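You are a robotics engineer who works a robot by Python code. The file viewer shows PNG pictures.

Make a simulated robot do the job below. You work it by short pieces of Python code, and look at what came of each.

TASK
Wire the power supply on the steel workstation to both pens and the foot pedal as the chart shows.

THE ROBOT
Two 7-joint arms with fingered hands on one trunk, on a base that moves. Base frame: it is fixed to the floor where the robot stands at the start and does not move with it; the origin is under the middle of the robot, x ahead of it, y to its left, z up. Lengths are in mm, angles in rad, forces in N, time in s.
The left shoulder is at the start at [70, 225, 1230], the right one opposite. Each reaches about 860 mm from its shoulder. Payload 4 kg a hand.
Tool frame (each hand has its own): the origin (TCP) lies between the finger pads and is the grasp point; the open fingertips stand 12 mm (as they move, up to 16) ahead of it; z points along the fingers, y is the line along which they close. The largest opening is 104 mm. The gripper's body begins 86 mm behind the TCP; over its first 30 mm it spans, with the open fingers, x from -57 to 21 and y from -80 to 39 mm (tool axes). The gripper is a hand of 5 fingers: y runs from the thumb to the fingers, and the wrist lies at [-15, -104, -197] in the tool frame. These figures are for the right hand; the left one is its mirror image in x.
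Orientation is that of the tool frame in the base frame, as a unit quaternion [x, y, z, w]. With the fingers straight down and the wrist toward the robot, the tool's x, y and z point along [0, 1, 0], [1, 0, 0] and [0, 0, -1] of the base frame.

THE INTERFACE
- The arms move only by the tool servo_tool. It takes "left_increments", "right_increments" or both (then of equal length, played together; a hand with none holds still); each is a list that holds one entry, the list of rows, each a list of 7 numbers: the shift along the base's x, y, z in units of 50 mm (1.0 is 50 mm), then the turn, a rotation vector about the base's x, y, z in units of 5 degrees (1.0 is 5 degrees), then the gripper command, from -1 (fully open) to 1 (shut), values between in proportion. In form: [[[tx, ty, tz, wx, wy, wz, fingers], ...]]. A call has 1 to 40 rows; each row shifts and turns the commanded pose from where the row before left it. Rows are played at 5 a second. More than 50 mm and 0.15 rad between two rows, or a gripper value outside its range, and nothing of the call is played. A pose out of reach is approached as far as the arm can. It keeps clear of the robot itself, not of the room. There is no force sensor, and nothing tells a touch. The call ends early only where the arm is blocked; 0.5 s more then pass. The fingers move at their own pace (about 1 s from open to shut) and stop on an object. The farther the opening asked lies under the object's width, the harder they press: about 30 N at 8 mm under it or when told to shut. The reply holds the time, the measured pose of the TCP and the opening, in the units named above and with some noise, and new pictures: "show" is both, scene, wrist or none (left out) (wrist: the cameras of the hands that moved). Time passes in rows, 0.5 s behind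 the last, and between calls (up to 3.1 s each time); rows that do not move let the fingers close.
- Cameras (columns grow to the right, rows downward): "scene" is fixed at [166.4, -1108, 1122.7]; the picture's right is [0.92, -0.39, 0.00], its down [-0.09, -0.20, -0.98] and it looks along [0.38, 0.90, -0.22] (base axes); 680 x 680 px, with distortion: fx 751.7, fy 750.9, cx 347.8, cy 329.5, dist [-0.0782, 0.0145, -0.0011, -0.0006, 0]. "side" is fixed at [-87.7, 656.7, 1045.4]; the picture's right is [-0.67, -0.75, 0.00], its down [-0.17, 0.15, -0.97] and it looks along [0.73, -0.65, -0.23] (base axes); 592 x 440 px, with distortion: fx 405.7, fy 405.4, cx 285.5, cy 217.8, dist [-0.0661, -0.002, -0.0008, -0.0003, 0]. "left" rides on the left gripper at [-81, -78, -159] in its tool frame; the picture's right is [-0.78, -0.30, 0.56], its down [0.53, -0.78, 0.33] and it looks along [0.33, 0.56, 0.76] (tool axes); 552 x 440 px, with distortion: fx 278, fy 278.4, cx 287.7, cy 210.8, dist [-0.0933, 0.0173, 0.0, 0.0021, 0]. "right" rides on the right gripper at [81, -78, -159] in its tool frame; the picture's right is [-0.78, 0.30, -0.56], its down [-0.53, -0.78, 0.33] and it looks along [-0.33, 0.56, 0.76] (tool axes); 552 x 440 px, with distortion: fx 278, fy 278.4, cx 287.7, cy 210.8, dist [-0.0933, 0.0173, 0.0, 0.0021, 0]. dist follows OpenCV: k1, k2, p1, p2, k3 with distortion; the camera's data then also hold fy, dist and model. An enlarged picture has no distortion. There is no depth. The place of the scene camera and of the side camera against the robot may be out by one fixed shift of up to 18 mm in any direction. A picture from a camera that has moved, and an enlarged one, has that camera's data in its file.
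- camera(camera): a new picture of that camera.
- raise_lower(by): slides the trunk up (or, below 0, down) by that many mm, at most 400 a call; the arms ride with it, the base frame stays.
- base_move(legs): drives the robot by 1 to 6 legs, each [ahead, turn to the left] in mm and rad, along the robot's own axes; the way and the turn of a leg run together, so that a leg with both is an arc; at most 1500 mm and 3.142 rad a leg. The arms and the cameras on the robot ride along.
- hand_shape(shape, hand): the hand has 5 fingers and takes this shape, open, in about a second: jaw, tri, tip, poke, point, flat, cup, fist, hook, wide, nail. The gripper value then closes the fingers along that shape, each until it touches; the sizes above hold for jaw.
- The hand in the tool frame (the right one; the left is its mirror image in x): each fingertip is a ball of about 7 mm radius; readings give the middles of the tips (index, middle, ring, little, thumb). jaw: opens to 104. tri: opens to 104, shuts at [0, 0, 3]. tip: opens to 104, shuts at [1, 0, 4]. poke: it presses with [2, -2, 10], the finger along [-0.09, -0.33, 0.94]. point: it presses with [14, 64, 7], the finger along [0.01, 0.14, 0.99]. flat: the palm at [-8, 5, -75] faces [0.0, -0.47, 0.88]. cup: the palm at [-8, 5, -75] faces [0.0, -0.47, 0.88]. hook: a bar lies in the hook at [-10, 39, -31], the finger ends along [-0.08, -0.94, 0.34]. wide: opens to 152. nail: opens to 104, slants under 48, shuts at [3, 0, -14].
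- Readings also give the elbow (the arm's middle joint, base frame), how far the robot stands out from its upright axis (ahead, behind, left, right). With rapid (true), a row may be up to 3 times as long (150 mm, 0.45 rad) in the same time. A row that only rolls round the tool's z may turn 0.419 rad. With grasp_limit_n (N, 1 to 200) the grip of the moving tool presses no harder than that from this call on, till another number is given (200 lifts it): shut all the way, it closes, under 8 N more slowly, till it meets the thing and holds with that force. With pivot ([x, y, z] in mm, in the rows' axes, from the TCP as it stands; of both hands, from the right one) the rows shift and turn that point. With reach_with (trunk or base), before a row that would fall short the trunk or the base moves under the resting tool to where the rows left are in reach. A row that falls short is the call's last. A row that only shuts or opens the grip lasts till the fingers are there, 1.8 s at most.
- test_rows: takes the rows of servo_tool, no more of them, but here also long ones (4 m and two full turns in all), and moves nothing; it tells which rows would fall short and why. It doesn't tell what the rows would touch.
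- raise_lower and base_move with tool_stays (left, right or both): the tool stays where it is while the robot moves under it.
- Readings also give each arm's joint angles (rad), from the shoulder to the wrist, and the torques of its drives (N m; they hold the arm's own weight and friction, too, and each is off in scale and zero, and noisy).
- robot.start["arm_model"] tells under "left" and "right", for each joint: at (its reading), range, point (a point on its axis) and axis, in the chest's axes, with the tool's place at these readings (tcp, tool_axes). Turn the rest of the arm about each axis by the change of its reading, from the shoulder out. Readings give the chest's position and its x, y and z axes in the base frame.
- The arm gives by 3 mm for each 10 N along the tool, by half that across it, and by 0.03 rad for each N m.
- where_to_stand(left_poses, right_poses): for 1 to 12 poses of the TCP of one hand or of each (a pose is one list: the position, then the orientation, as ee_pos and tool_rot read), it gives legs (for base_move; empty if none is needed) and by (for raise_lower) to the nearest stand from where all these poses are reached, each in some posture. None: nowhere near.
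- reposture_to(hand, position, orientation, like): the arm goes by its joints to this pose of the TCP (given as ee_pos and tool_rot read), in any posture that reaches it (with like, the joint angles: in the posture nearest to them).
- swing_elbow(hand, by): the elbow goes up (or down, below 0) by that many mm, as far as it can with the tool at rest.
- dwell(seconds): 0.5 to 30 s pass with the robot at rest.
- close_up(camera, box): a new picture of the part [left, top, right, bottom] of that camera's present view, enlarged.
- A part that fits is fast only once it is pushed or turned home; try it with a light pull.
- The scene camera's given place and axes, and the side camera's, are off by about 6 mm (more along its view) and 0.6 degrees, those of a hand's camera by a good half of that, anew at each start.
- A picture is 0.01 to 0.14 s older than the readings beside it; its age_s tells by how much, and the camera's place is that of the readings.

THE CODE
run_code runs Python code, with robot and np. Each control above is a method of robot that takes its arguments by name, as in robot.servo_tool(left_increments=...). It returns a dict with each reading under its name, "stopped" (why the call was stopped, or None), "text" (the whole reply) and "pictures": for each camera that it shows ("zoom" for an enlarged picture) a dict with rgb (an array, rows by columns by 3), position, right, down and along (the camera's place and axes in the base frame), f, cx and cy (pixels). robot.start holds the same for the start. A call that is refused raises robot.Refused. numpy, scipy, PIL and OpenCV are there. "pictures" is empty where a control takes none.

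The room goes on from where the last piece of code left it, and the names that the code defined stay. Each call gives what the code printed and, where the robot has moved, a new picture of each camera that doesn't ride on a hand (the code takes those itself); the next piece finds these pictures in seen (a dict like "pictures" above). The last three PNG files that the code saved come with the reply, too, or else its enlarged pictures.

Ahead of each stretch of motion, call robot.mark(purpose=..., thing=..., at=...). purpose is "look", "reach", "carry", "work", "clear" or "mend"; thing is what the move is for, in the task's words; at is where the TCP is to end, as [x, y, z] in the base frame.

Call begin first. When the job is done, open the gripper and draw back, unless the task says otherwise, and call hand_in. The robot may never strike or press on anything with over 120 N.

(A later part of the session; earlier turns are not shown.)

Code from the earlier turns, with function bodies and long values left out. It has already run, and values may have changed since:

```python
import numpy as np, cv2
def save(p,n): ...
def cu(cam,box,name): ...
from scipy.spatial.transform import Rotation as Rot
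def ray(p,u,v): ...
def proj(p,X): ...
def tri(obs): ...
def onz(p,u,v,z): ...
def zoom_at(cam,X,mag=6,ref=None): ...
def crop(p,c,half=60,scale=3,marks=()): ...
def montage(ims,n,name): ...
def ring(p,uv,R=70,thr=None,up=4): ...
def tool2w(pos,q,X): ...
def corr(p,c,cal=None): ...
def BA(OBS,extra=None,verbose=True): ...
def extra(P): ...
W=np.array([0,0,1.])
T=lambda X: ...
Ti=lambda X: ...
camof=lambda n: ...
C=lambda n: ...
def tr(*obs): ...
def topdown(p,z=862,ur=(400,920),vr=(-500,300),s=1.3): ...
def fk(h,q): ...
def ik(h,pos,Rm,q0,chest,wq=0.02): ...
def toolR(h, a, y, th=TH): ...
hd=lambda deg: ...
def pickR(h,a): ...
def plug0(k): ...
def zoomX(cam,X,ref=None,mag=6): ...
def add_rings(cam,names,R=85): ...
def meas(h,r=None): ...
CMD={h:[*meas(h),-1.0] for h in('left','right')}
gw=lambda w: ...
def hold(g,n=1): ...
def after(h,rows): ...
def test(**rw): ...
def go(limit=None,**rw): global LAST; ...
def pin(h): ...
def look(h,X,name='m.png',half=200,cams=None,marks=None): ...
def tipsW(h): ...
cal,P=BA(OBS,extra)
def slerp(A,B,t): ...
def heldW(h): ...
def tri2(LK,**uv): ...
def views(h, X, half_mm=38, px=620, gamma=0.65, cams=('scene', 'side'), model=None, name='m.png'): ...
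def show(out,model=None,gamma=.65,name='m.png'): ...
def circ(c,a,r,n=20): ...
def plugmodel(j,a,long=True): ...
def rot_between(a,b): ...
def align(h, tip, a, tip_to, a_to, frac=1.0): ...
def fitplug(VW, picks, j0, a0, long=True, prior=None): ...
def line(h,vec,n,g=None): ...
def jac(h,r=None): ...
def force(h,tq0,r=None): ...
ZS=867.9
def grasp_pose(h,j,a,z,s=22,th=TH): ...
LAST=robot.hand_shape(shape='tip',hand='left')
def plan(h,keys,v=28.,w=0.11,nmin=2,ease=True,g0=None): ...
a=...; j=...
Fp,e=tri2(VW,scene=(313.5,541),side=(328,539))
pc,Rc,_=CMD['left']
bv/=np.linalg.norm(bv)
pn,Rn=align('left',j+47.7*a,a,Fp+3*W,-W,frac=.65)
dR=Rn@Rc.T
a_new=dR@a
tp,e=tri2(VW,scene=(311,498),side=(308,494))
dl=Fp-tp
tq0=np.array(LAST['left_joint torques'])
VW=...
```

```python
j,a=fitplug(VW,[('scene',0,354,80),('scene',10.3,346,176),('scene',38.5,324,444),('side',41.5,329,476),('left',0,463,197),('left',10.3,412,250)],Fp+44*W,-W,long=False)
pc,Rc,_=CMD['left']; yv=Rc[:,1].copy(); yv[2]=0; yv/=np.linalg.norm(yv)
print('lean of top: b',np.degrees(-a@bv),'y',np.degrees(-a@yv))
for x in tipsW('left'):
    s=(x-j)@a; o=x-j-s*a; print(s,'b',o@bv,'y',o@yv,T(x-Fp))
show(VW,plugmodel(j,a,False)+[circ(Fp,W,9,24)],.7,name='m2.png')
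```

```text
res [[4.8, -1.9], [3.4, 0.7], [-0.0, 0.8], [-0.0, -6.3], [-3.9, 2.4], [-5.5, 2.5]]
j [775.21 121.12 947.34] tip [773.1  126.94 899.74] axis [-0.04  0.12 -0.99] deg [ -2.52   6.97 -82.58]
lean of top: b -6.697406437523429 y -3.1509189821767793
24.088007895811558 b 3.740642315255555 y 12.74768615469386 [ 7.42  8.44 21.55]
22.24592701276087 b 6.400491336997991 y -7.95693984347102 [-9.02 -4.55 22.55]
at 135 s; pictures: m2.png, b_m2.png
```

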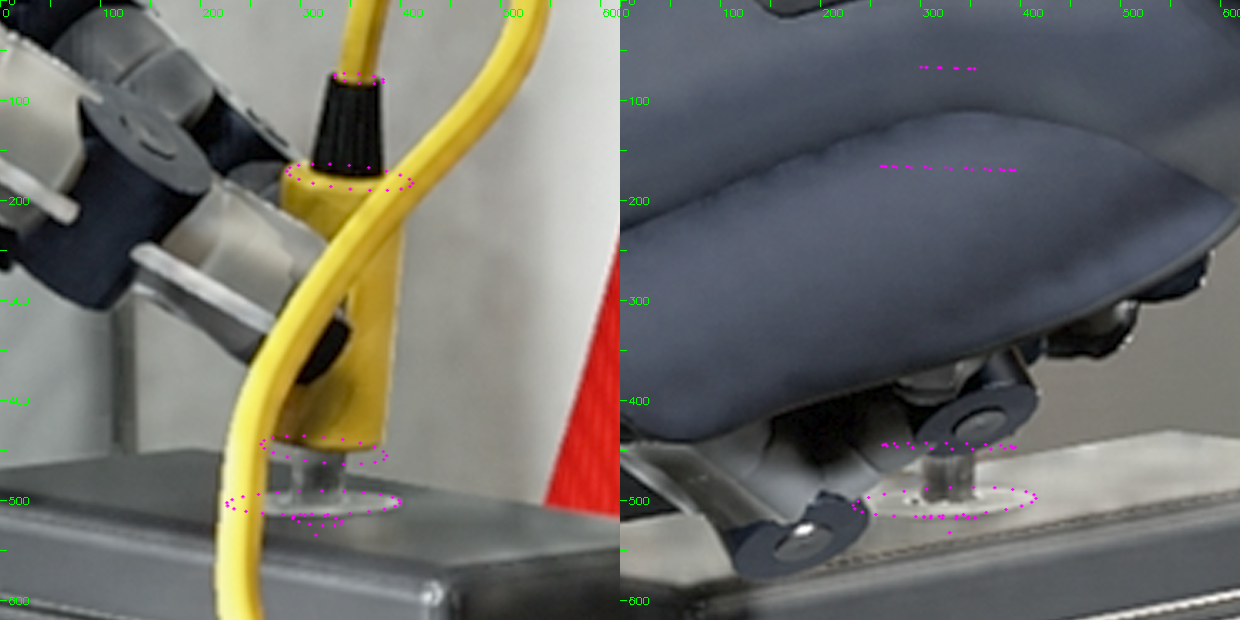

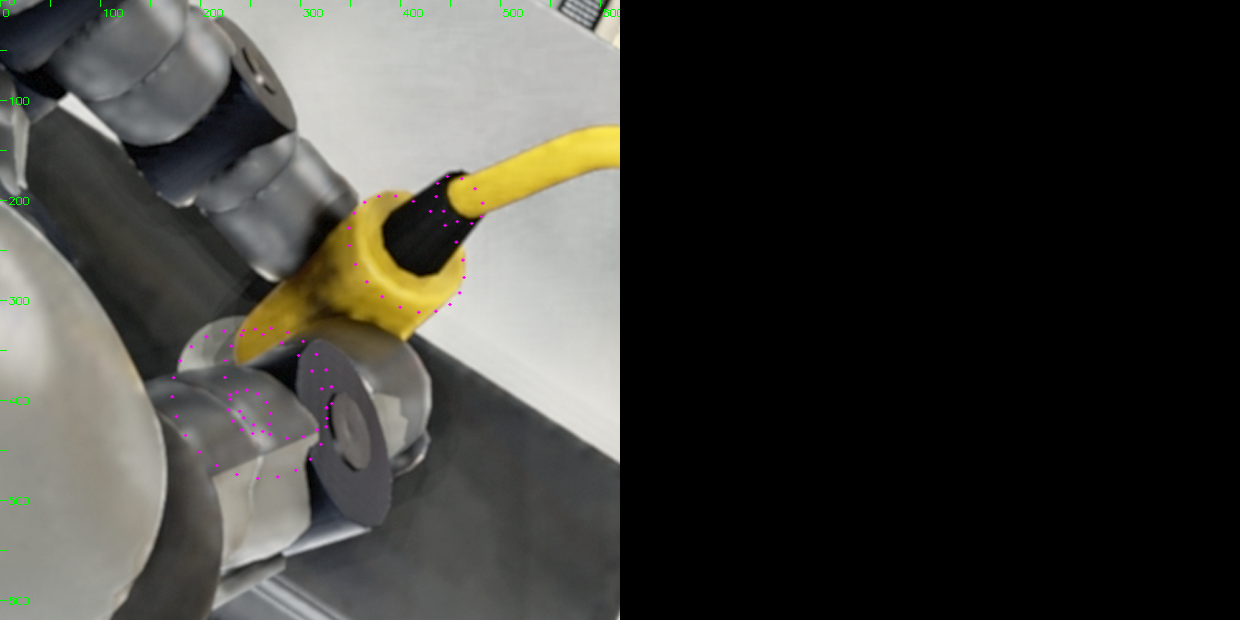

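```python
tip=j+47.7*a
a_fit=-(W+np.tan(np.radians(-6.7))*bv+np.tan(np.radians(-4))*yv); a_fit/=np.linalg.norm(a_fit)
a_goal=-(W+np.tan(np.radians(-2.5))*bv); a_goal/=np.linalg.norm(a_goal)
pn,Rn=align('left',tip,a_fit,tip-W*1.2+bv*.6,a_goal)
print(T(pn-CMD['left'][0]))
for nm,x in dict(littlePIP=[45,33,-52],littleDIP=[42,8,-55],ringPIP=[28,33,-38],ringDIP=[26,8,-40]).items():
    print(nm,T(pn+W*2.5+Rn@np.array(x,float)-Fp))
go(left=plan('left',[(pn,Rn,None)],v=2,w=.03))
force('left',tq0)
VW=views('left',Fp+20*W,half_mm=32,cams=('scene','side','left'),gamma=.7,model=plugmodel(Fp+43.2*W,-W,False)[:3]+[circ(Fp,W,9,24)])
```

```text
[-0.5   2.7  -1.77]
littlePIP [-27.49  77.4    6.74]
littleDIP [-45.69  60.58  12.13]
ringPIP [-12.53  63.08  14.23]
ringDIP [-30.52  45.96  18.25]
left n 5 t 136.7 T [769.47 134.16 924.4 ] meas-cmd [-1.36  0.12  3.2 ] rot [-0.2  -0.42 -0.12] w 9.1 q [0.915, 0.75, -1.337, 1.676, -0.045, -0.836, 2.667]
  tips [-1.1, 11.0, 3.3] [-1.0, -9.9, 1.4] tq [12.26, 3.96, 6.01, 2.37, -0.34, 0.28, -0.21] chest z 1230.4
F [-2.95 -0.2   0.81] res [-0.52  1.66 -0.09 -0.58 -0.03  0.07 -0.01] | wrench [-4.1   3.66  0.17] [-0.41 -0.27 -0.76]
at 137 s; pictures: scene, side, m.png, b_m.png
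```

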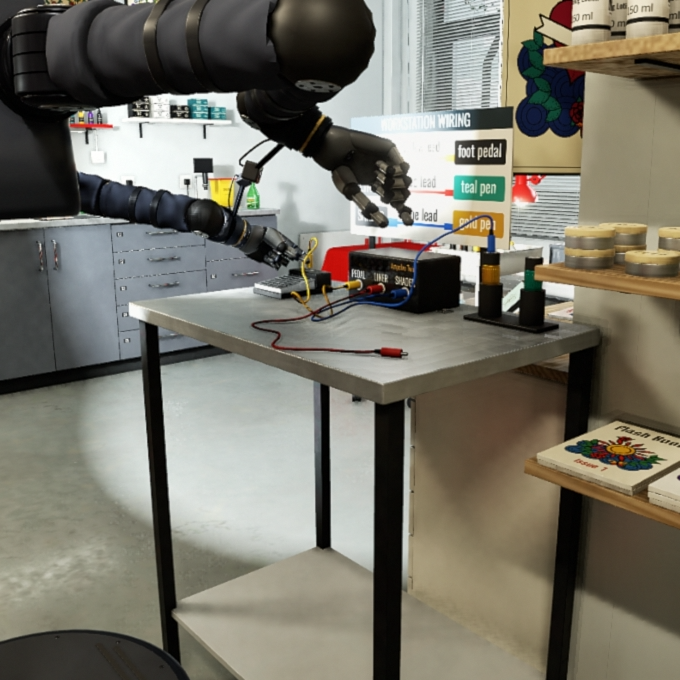

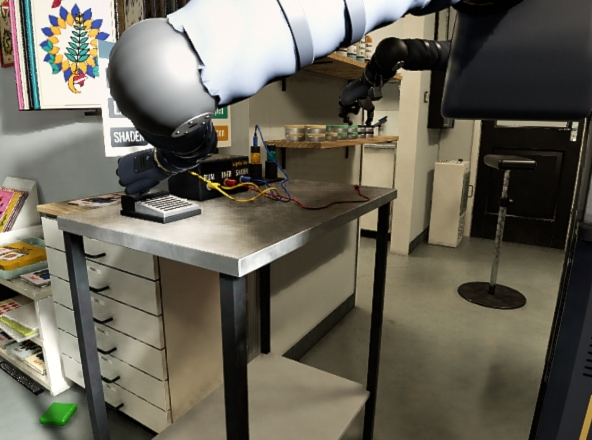

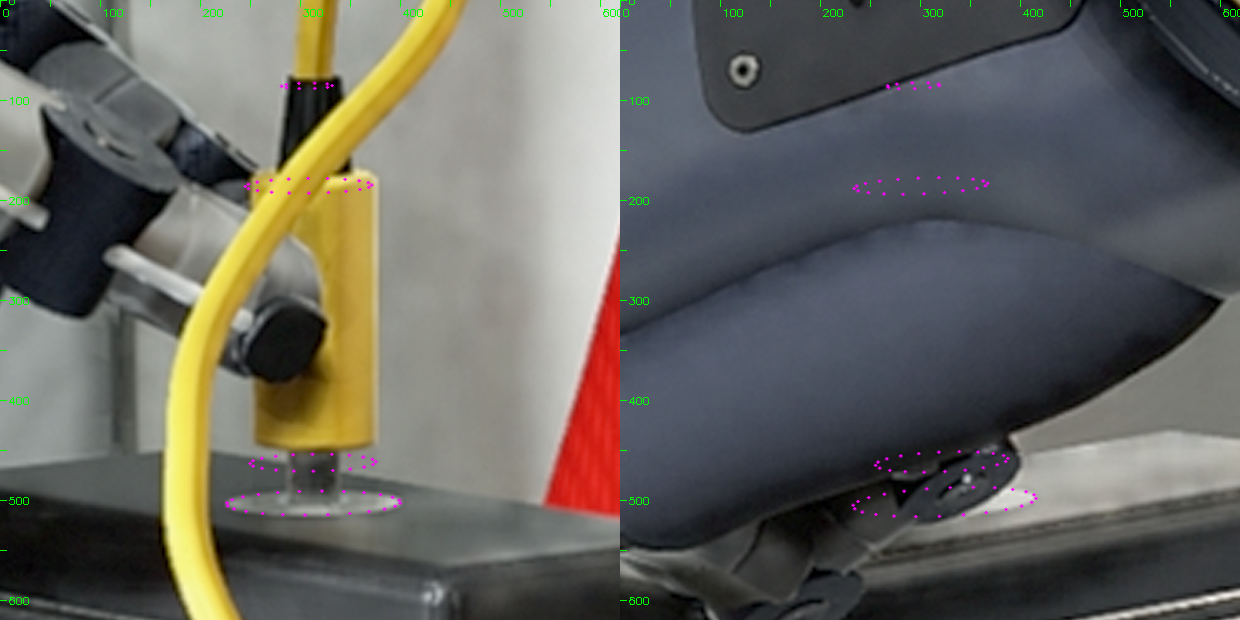

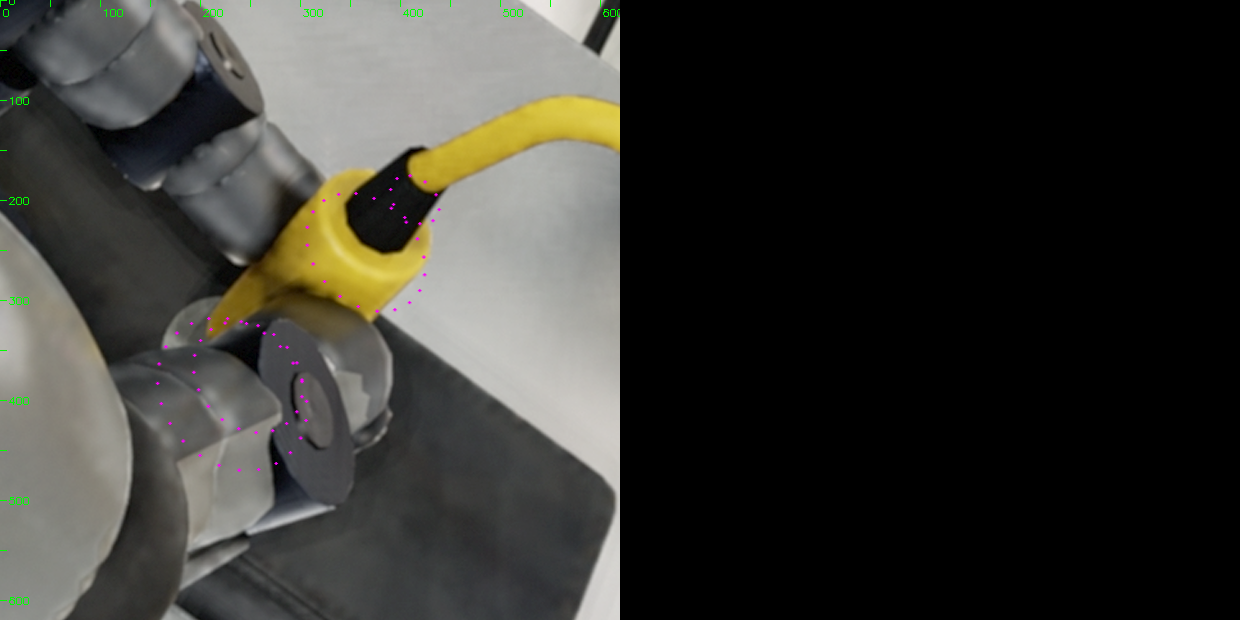

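```python
go(left=line('left',-W*3-bv*.5,2))
force('left',tq0)
VW=views('left',Fp+20*W,half_mm=32,cams=('scene','left'),gamma=.7,model=plugmodel(Fp+43.2*W,-W,False)[:3]+[circ(Fp,W,9,24)])
```

```text
left n 2 t 137.6 T [770.74 134.2  922.9 ] meas-cmd [-0.45  0.52  4.7 ] rot [-0.11 -0.37 -0.24] w 9.1 q [0.911, 0.747, -1.333, 1.669, -0.052, -0.833, 2.67]
  tips [-1.1, 11.0, 3.3] [-2.7, -10.5, 2.0] tq [11.76, 2.8, 5.05, 1.41, -0.01, 0.15, -0.36] chest z 1230.4
F [ 1.11 -1.51 -3.77] res [ 0.49  0.92  0.15 -0.27 -0.03  0.04 -0.06] | wrench [ 1.08  0.55 -2.99] [-0.1   0.16 -0.47]
at 138 s; pictures: scene, side, m.png
```

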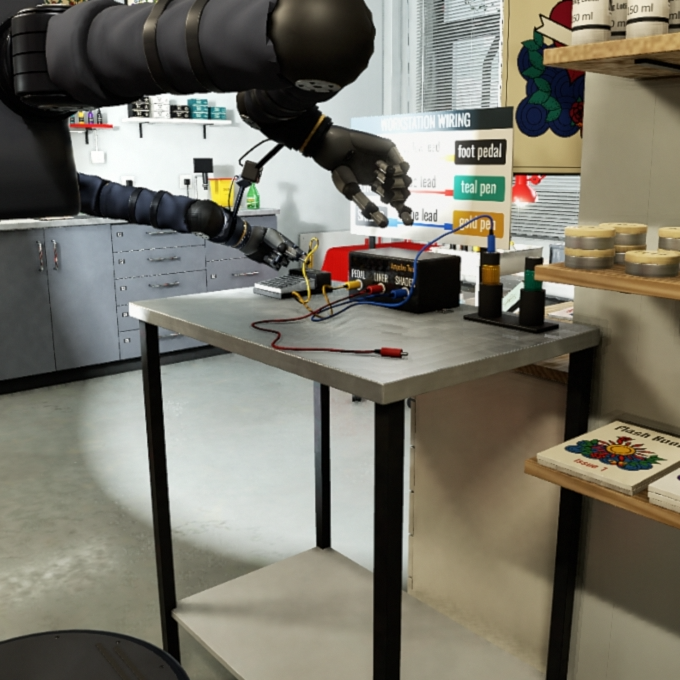

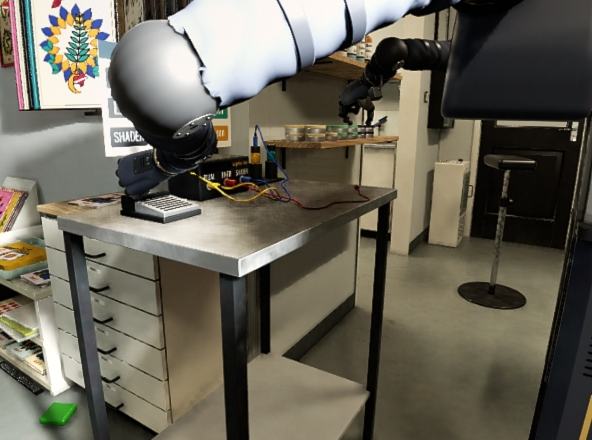

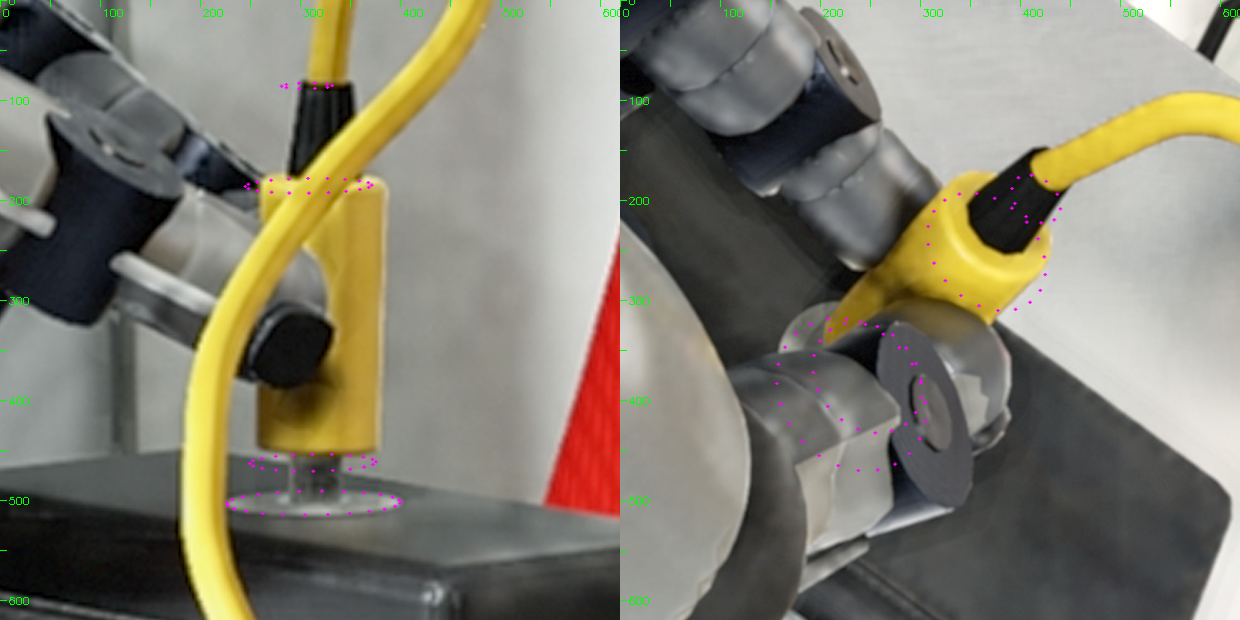

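```python
VK=views('left',Fp+Ti([-25,45,5]),half_mm=70,cams=('scene','side'),gamma=.6,name='m2.png',model=[[Fp+Ti([u,45,0]) for u in range(-100,20,10)]])
p,Rm=meas('left')
for k,x in enumerate(LAST['left_fingertips']): print(k,T(p+Rm@np.array(x)-Fp))
```

```text
0 [ 7.8  12.27 18.61]
1 [-41.92  45.11  41.84]
2 [-54.01  53.06  30.79]
3 [-61.19  58.94  23.94]
4 [-7.56 -2.6  21.68]
at 138 s; pictures: m2.png
```

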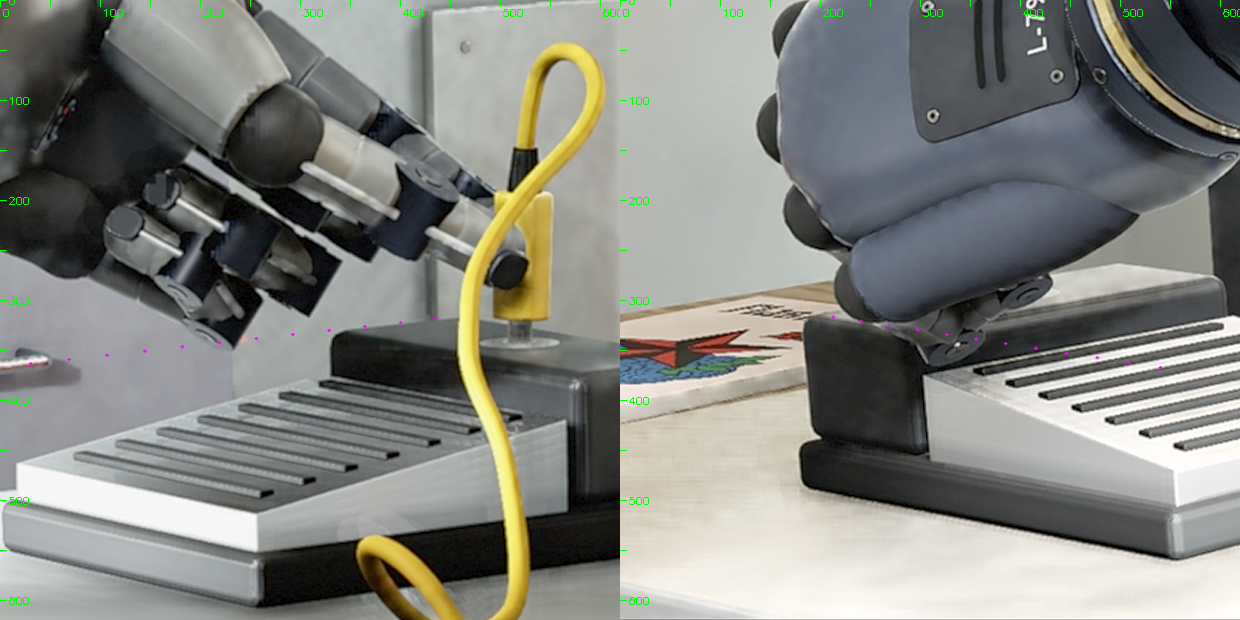

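```python
go(left=line('left',-W*4-bv*.3,3))
force('left',tq0)
VW=views('left',Fp+20*W,half_mm=32,cams=('scene','left'),gamma=.7,model=plugmodel(Fp+38.5*W,-W,False)[:3]+[circ(Fp,W,9,24)])
```

```text
left n 3 t 138.6 T [770.3  135.58 920.1 ] meas-cmd [-1.1   2.11  5.9 ] rot [-0.11 -0.37 -0.24] w 9.0 q [0.873, 0.738, -1.292, 1.663, -0.063, -0.826, 2.646]
  tips [-2.9, 9.1, 2.9] [-2.1, -8.1, 0.5] tq [11.53, 2.68, 5.48, 3.08, -0.14, 0.51, -0.24] chest z 1229.7
F [-4.05 -1.37  0.17] res [-0.51  1.19  0.07 -0.43 -0.    0.05  0.01] | wrench [-4.85  1.44 -0.24] [-0.31 -0.17 -0.55]
at 139 s; pictures: scene, side, m.png
```

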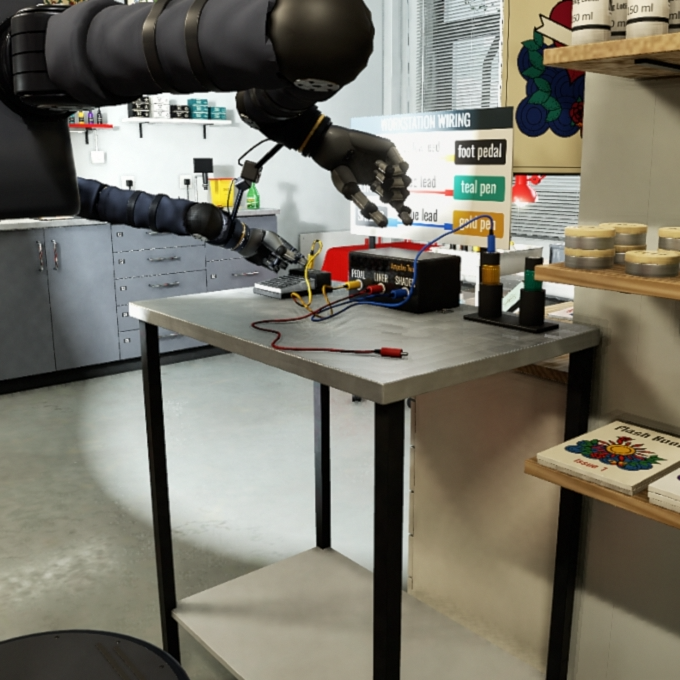

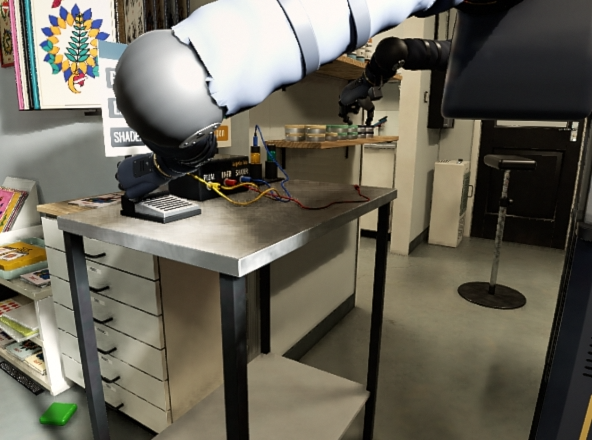

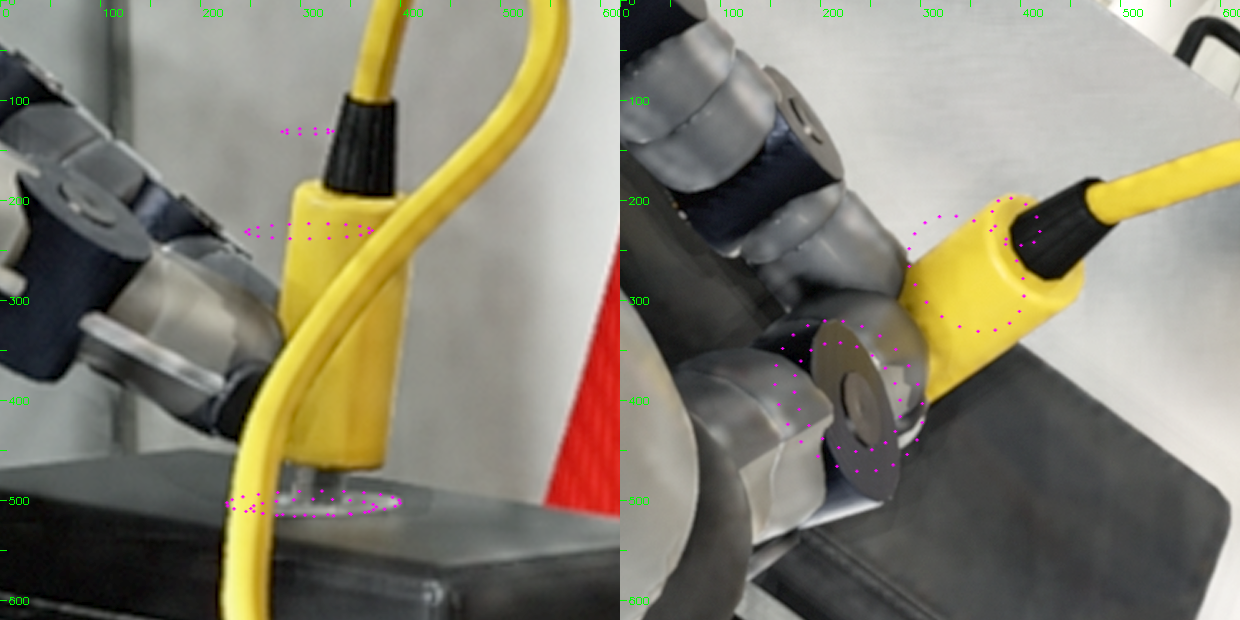

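```python
pc,Rc,_=CMD['left']
Rn=toolR('left',-W,hd(45),np.radians(47))
tgt=Fp+W*19-bv*2.0-Rn@np.array([-.3,0,3.3])-Ti([-1.2,-.3,0.6])
print(T(tgt-pc))
robot.mark(purpose='mend',thing='yellow lead, short plug in the foot pedal',at=[float(x) for x in tgt])
r1=line('left',W*6,1,gw(26))+line('left',W*2,1,gw(26))
sv=CMD['left']; CMD['left']=after('left',r1); r1+=plan('left',[(tgt,Rn,gw(26))],v=4,w=.07); CMD['left']=sv
go(left=r1)
VW=views('left',Fp+20*W,half_mm=32,cams=('scene','side','left'),gamma=.7,model=plugmodel(Fp+42.3*W,-W,False)[:3]+[circ(Fp,W,9,24)]+list(tipsW('left')))
```

```text
[ 2.56 -5.58  9.45]
left n 8 t 140.9 T [773.61 127.64 924.3 ] meas-cmd [-0.35 -0.25  0.65] rot [-0.45 -0.04 -0.05] w 26.7 q [1.045, 0.675, -1.372, 1.651, 0.248, -1.056, 2.316]
  tips [-0.2, 19.7, 4.3] [-0.4, -20.7, 2.8] tq [16.44, 3.3, 8.34, 2.73, -0.84, 0.24, -0.04] chest z 1229.5
at 141 s; pictures: scene, side, m.png, b_m.png
```

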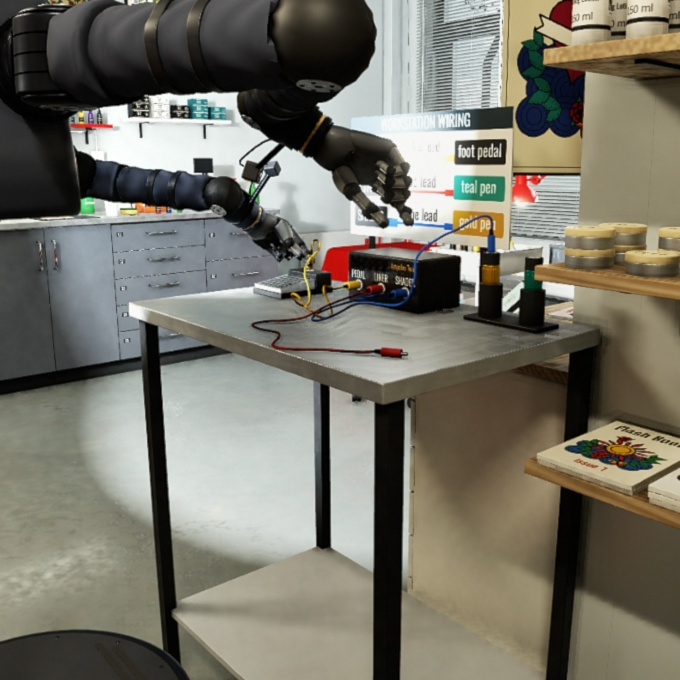

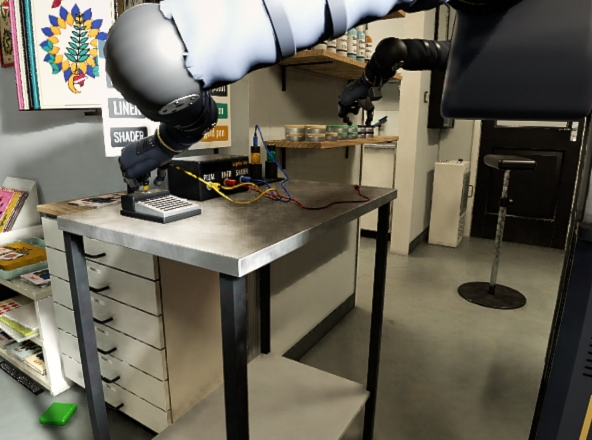

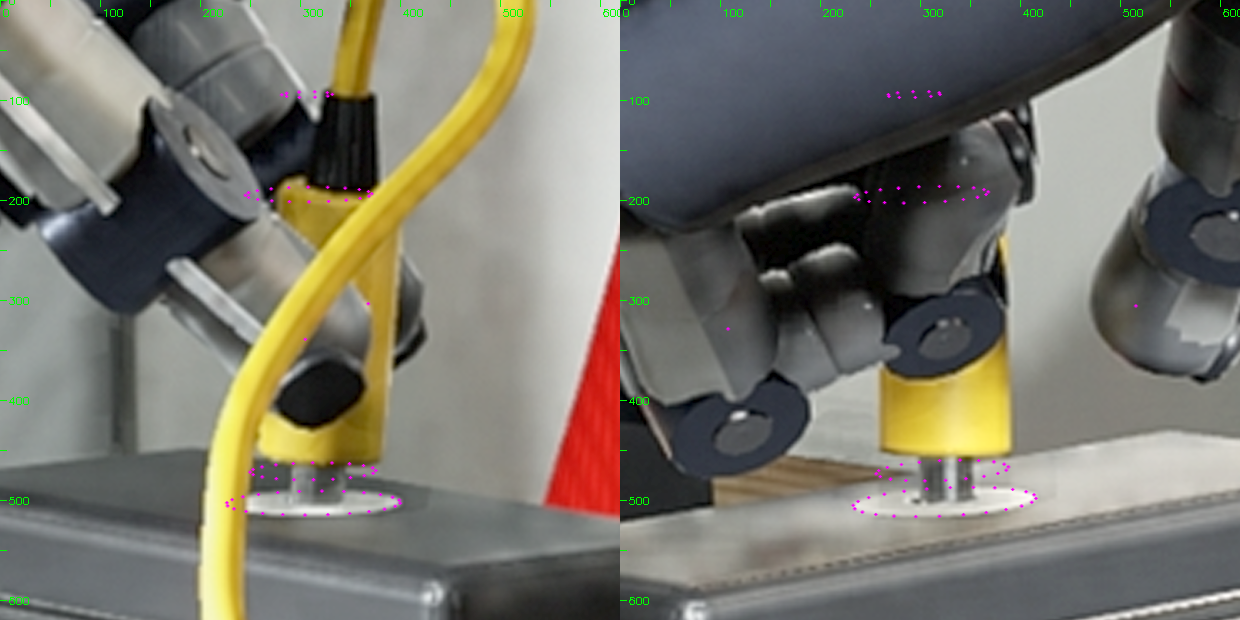

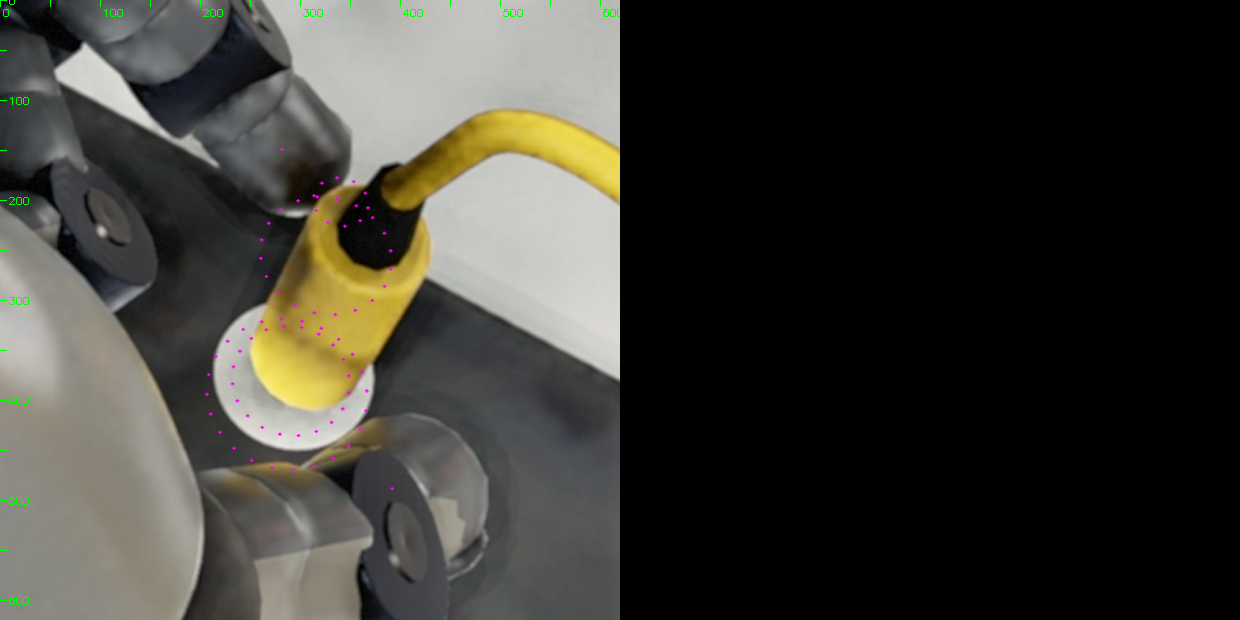

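```python
yv=hd(45)
robot.mark(purpose='work',thing='yellow lead, short plug into the foot pedal',at=[float(x) for x in meas('left')[0]-W*5])
go(limit=22,left=line('left',yv*1.5-bv*.6,1,gw(22))+hold(1.0,3)+line('left',bv*1.6-W*1.5,1,1.0)+line('left',-W*12+yv*.8,6,1.0))
force('left',np.array([16.4,3.3,8.3,2.4,-.86,.2,-.05]))
VW=views('left',Fp+20*W,half_mm=32,cams=('scene','side','left'),gamma=.7,model=plugmodel(Fp+38.5*W,-W,False)[:3]+[circ(Fp,W,9,24)])
```

```text
left n 11 t 144.5 T [775.27 129.76 918.1 ] meas-cmd [ 0.39 -0.47  7.95] rot [-0.41 -0.48 -0.07] w 7.3 q [1.042, 0.675, -1.388, 1.63, 0.229, -1.03, 2.332]
  tips [-1.1, 8.6, 4.5] [-1.8, -12.4, 2.0] tq [8.91, 2.28, 2.81, 1.73, 0.72, -0.24, -0.48] chest z 1232.0
F [ -1.75  -1.36 -11.13] res [-0.18 -0.39 -0.27  0.16 -0.08 -0.   -0.05] | wrench [ -1.98  -2.25 -11.67] [ 0.16 -0.18  0.15]
at 144 s; pictures: scene, side, m.png, b_m.png
```

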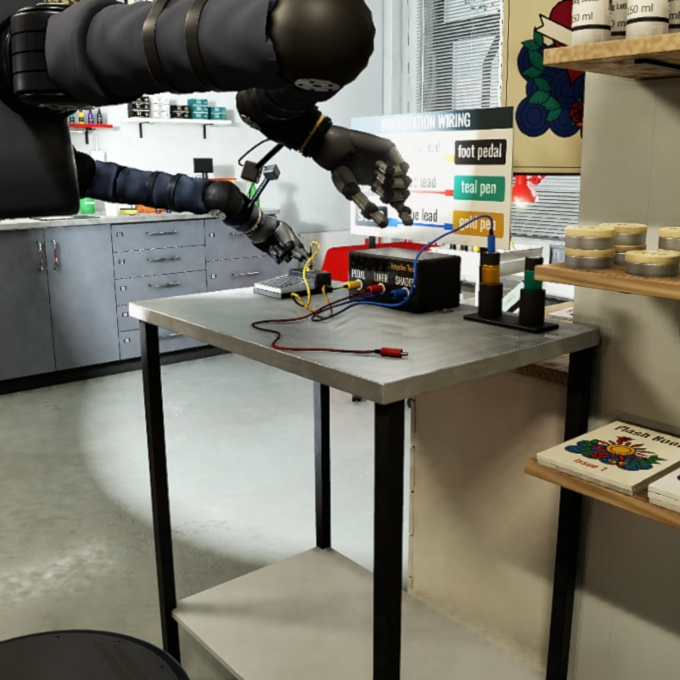

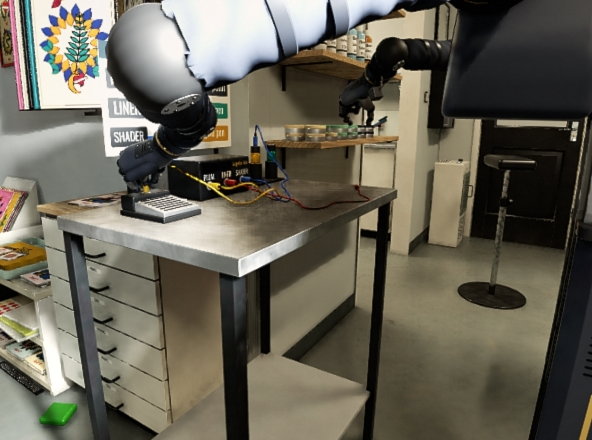

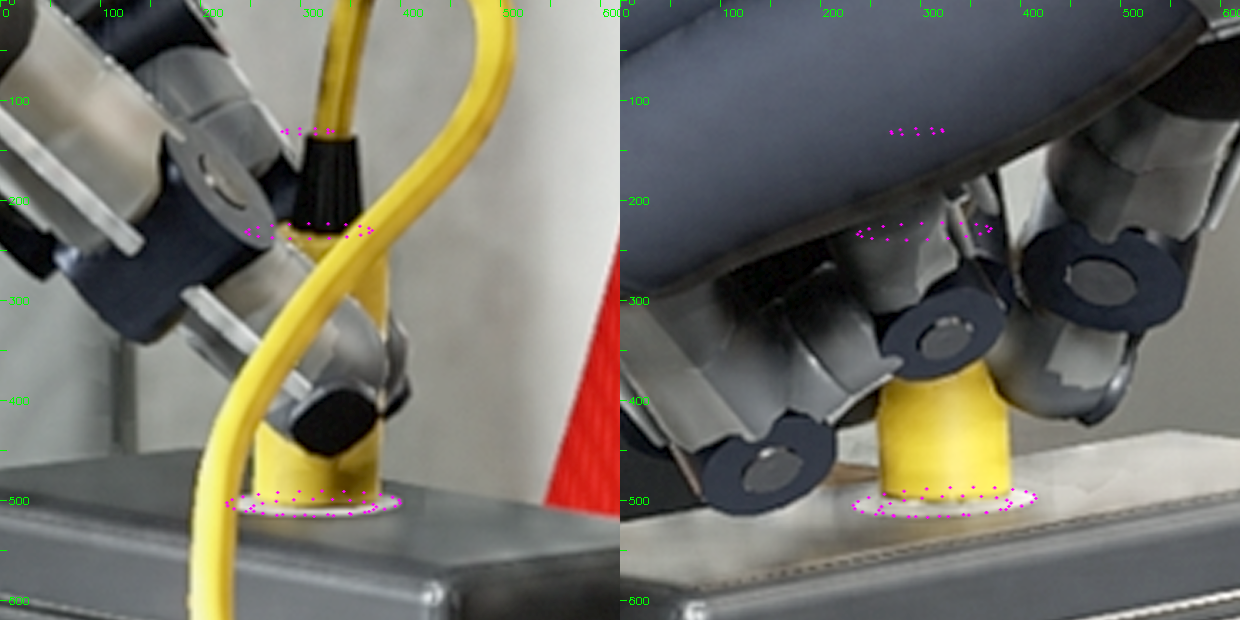

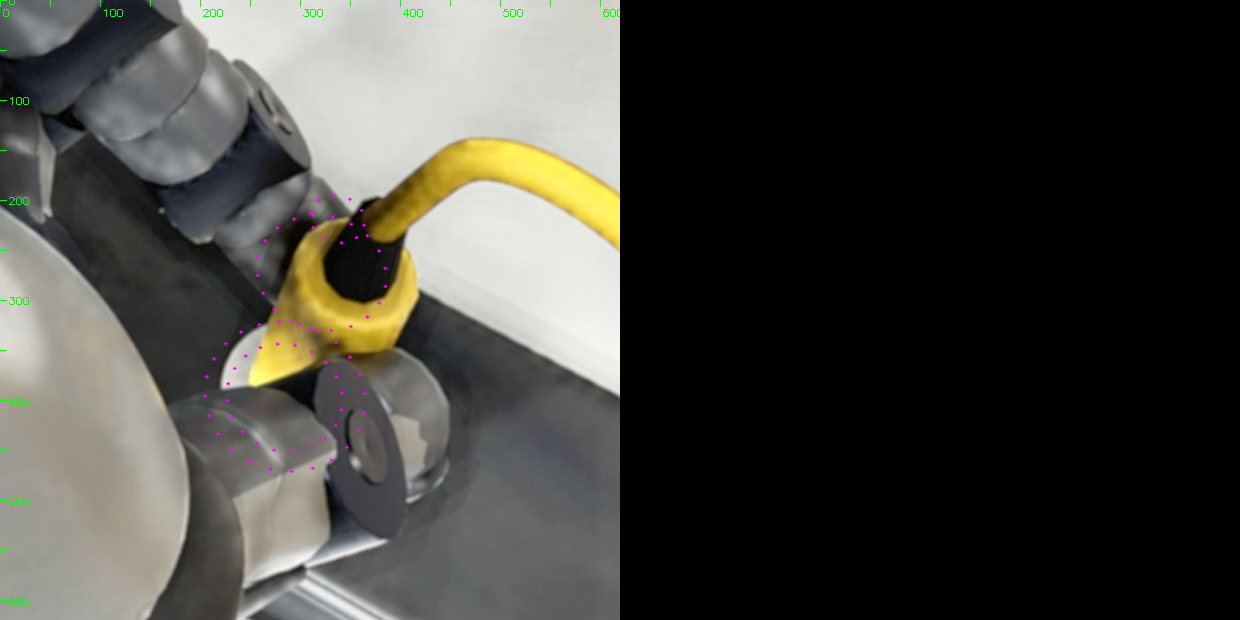

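```python
go(left=line('left',W*7.4+bv*1.0-yv*.4,3)+line('left',W*3.5,2))
force('left',np.array([16.4,3.3,8.3,2.4,-.86,.2,-.05]))
VW=views('left',Fp+20*W,half_mm=32,cams=('scene','side'),gamma=.7,model=plugmodel(Fp+38.5*W,-W,False)[:3]+[circ(Fp,W,9,24)])
cr_=onz(corr(seen['scene'],'scene'),392,353,868); print(T(cr_))
VW2=views('right',cr_,half_mm=40,cams=('scene','side','right'),gamma=.9,name='m2.png')
```

```text
left n 5 t 145.7 T [774.13 129.78 919.9 ] meas-cmd [ 0.24 -0.87 -1.15] rot [-0.06  0.2   0.05] w 6.6 q [1.045, 0.679, -1.382, 1.646, 0.246, -1.049, 2.32]
  tips [-1.1, 8.6, 4.5] [-0.3, -11.6, 1.9] tq [17.08, 1.61, 8.79, 3.46, -0.8, 0.4, -0.04] chest z 1230.6
F [-2.66 -0.62  2.09] res [ 0.24 -1.01  0.2  -0.11  0.01 -0.03  0.  ] | wrench [-0.17 -3.1   1.91] [0.34 0.32 0.39]
[ 524.51 -385.11  868.  ]
at 146 s; pictures: scene, side, m.png, m2.png, b_m2.png
```

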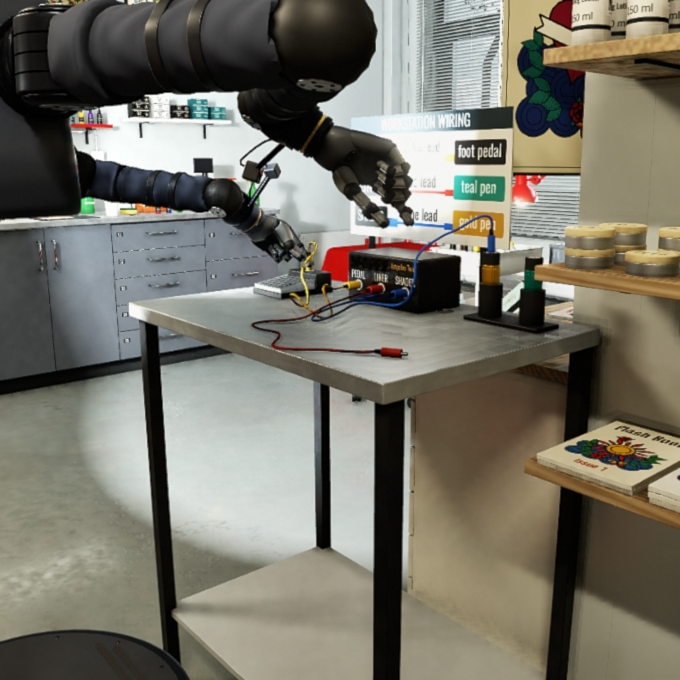

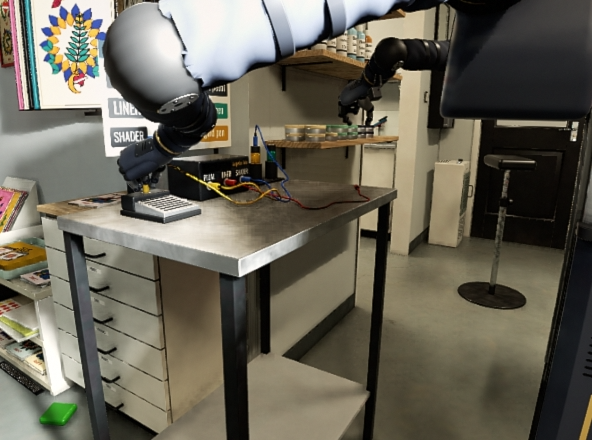

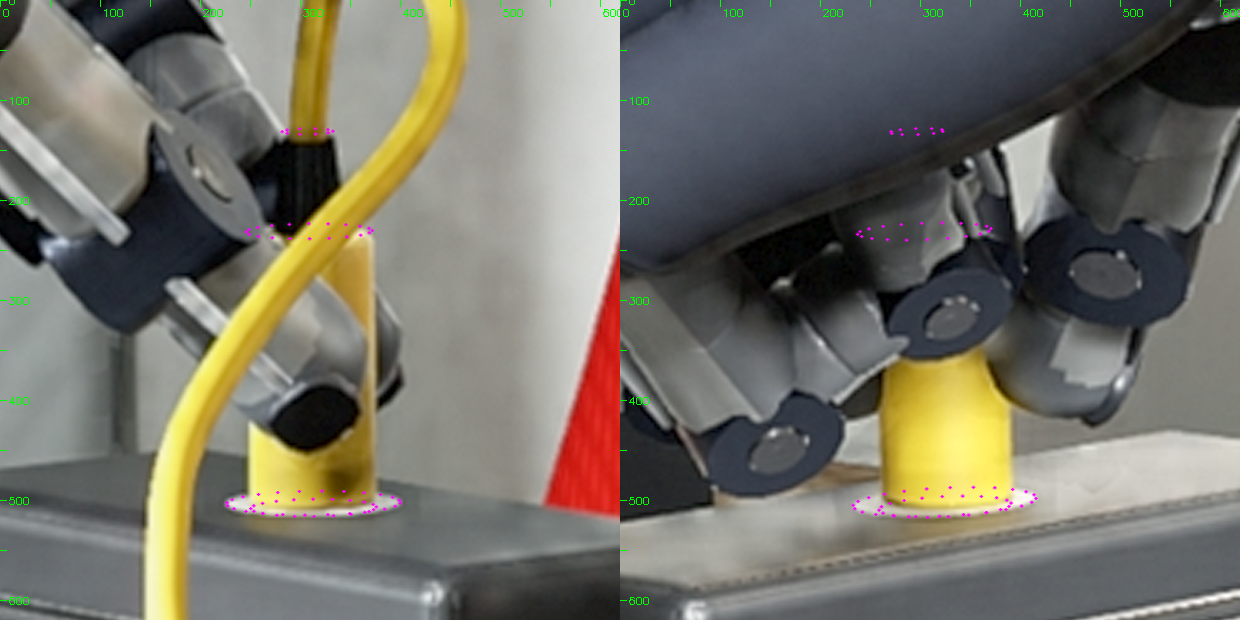

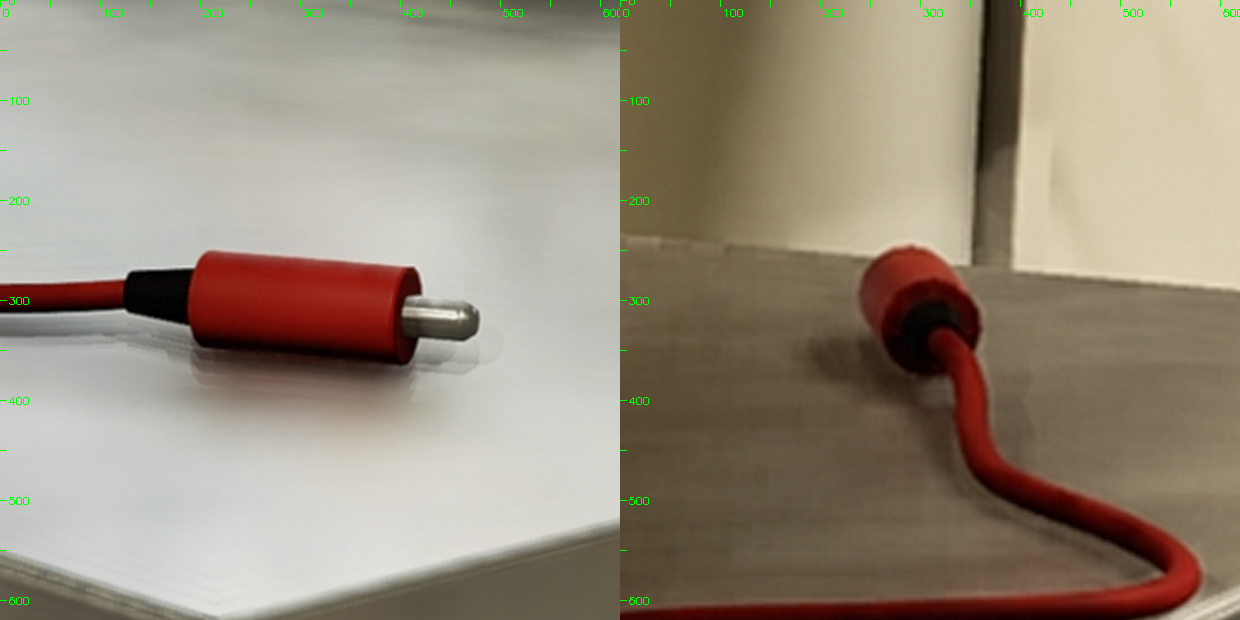

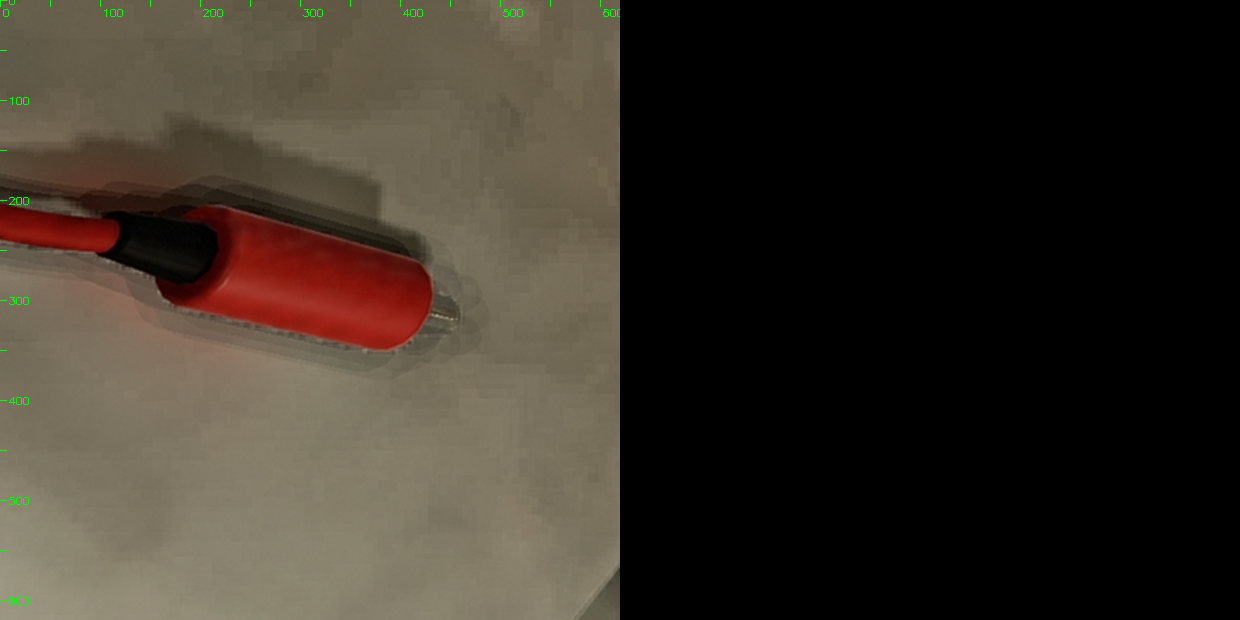

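```python
print('tin',tr(('s_shelf',440,478),('d_shelf',280,316)))
js,as_=fitplug(VW2,[('scene',0,128,295),('scene',10.3,202,299),('scene',38.5,406,316),('scene',46.2,469,320),('side',0,324,340),('side',10.3,313,327),('side',38.5,287,292),('right',0,112,234),('right',10.3,195,255),('right',38.5,395,303),('right',46.2,444,316)],cr_-24*hd(-60),hd(-60),long=False)
pl,Rl_,_=CMD['left']; park=Ti([640,215,1110])
rl=line('left',-W*1.8,1,gw(32))+hold(gw(32),1)
sv=CMD['left']; CMD['left']=after('left',rl)
rl+=plan('left',[(pl+bv*40+W*30,Rl_,None),(park,Rl_,gw(45))],v=30); CMD['left']=sv
test(left=rl)
robot.mark(purpose='clear',thing='yellow lead, short plug',at=[float(x) for x in park])
go(left=rl)
pg,Rg,c,d=grasp_pose('right',js,as_,ZS,s=23)
rr=plan('right',[(pg+W*70,Rg,None),(pg+W*20,Rg,gw(32))]); test(right=rr)
robot.mark(purpose='reach',thing='red lead, short plug',at=[float(x) for x in pg])
go(limit=12,right=rr)
VW=views('right',c+W*10,half_mm=45,cams=('scene','side','right'),gamma=.8,model=plugmodel(js,as_,False)+list(tipsW('right')))
```

```text
tin (array([ 743.69, -536.77, 1028.97]), [0.3, 0.3])
res [[-4.0, -5.4], [-3.0, -2.4], [1.1, -0.2], [-4.4, 1.1], [-9.3, 3.4], [-8.3, 3.8], [-8.9, 5.6], [-3.0, 8.8], [0.6, 7.6], [3.9, 6.1], [3.2, 4.1]]
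j [ 513.92 -360.97  867.88] tip [ 537.46 -402.8   867.6 ] axis [ 0.49 -0.87 -0.01] deg [ 29.38 -60.62  -0.34]
every row is in reach
left fingertips at the last pose, as now bent (base frame): [[561.0, 391.0, 1108.0], [512.0, 404.0, 1148.0], [496.0, 411.0, 1141.0], [485.0, 416.0, 1137.0], [549.0, 373.0, 1109.0]]
left n 12 t 148.5 T [ 639.15  212.7  1112.  ] meas-cmd [-0.85 -2.3   2.  ] rot [-0.19  0.1  -0.11] w 44.9 q [1.26, 1.187, -1.169, 2.314, 0.695, -1.34, 2.19]
  tips [0.1, 28.7, 4.4] [0.4, -30.6, 2.8] tq [11.42, 3.26, 7.58, 0.36, -0.79, 0.4, -0.15] chest z 1232.6
every row is in reach
right fingertips at the last pose, as now bent (base frame): [[626.0, -200.0, 886.0], [586.0, -199.0, 929.0], [587.0, -205.0, 947.0], [589.0, -208.0, 959.0], [591.0, -236.0, 888.0]]
right n 8 t 150.6 T [ 522.74 -376.27  889.1 ] meas-cmd [-1.15  2.4  -1.49] rot [-0.25 -0.24 -0.06] w 29.3 q [1.145, 1.347, -1.939, 2.334, -0.169, -1.189, 0.85]
  tips [-0.3, 24.6, 4.0] [-0.3, -23.8, 3.3] tq [7.14, 4.94, 6.67, 3.38, -0.77, -0.18, -0.07] chest z 1232.6
at 151 s; pictures: scene, side, m.png, b_m.png
```

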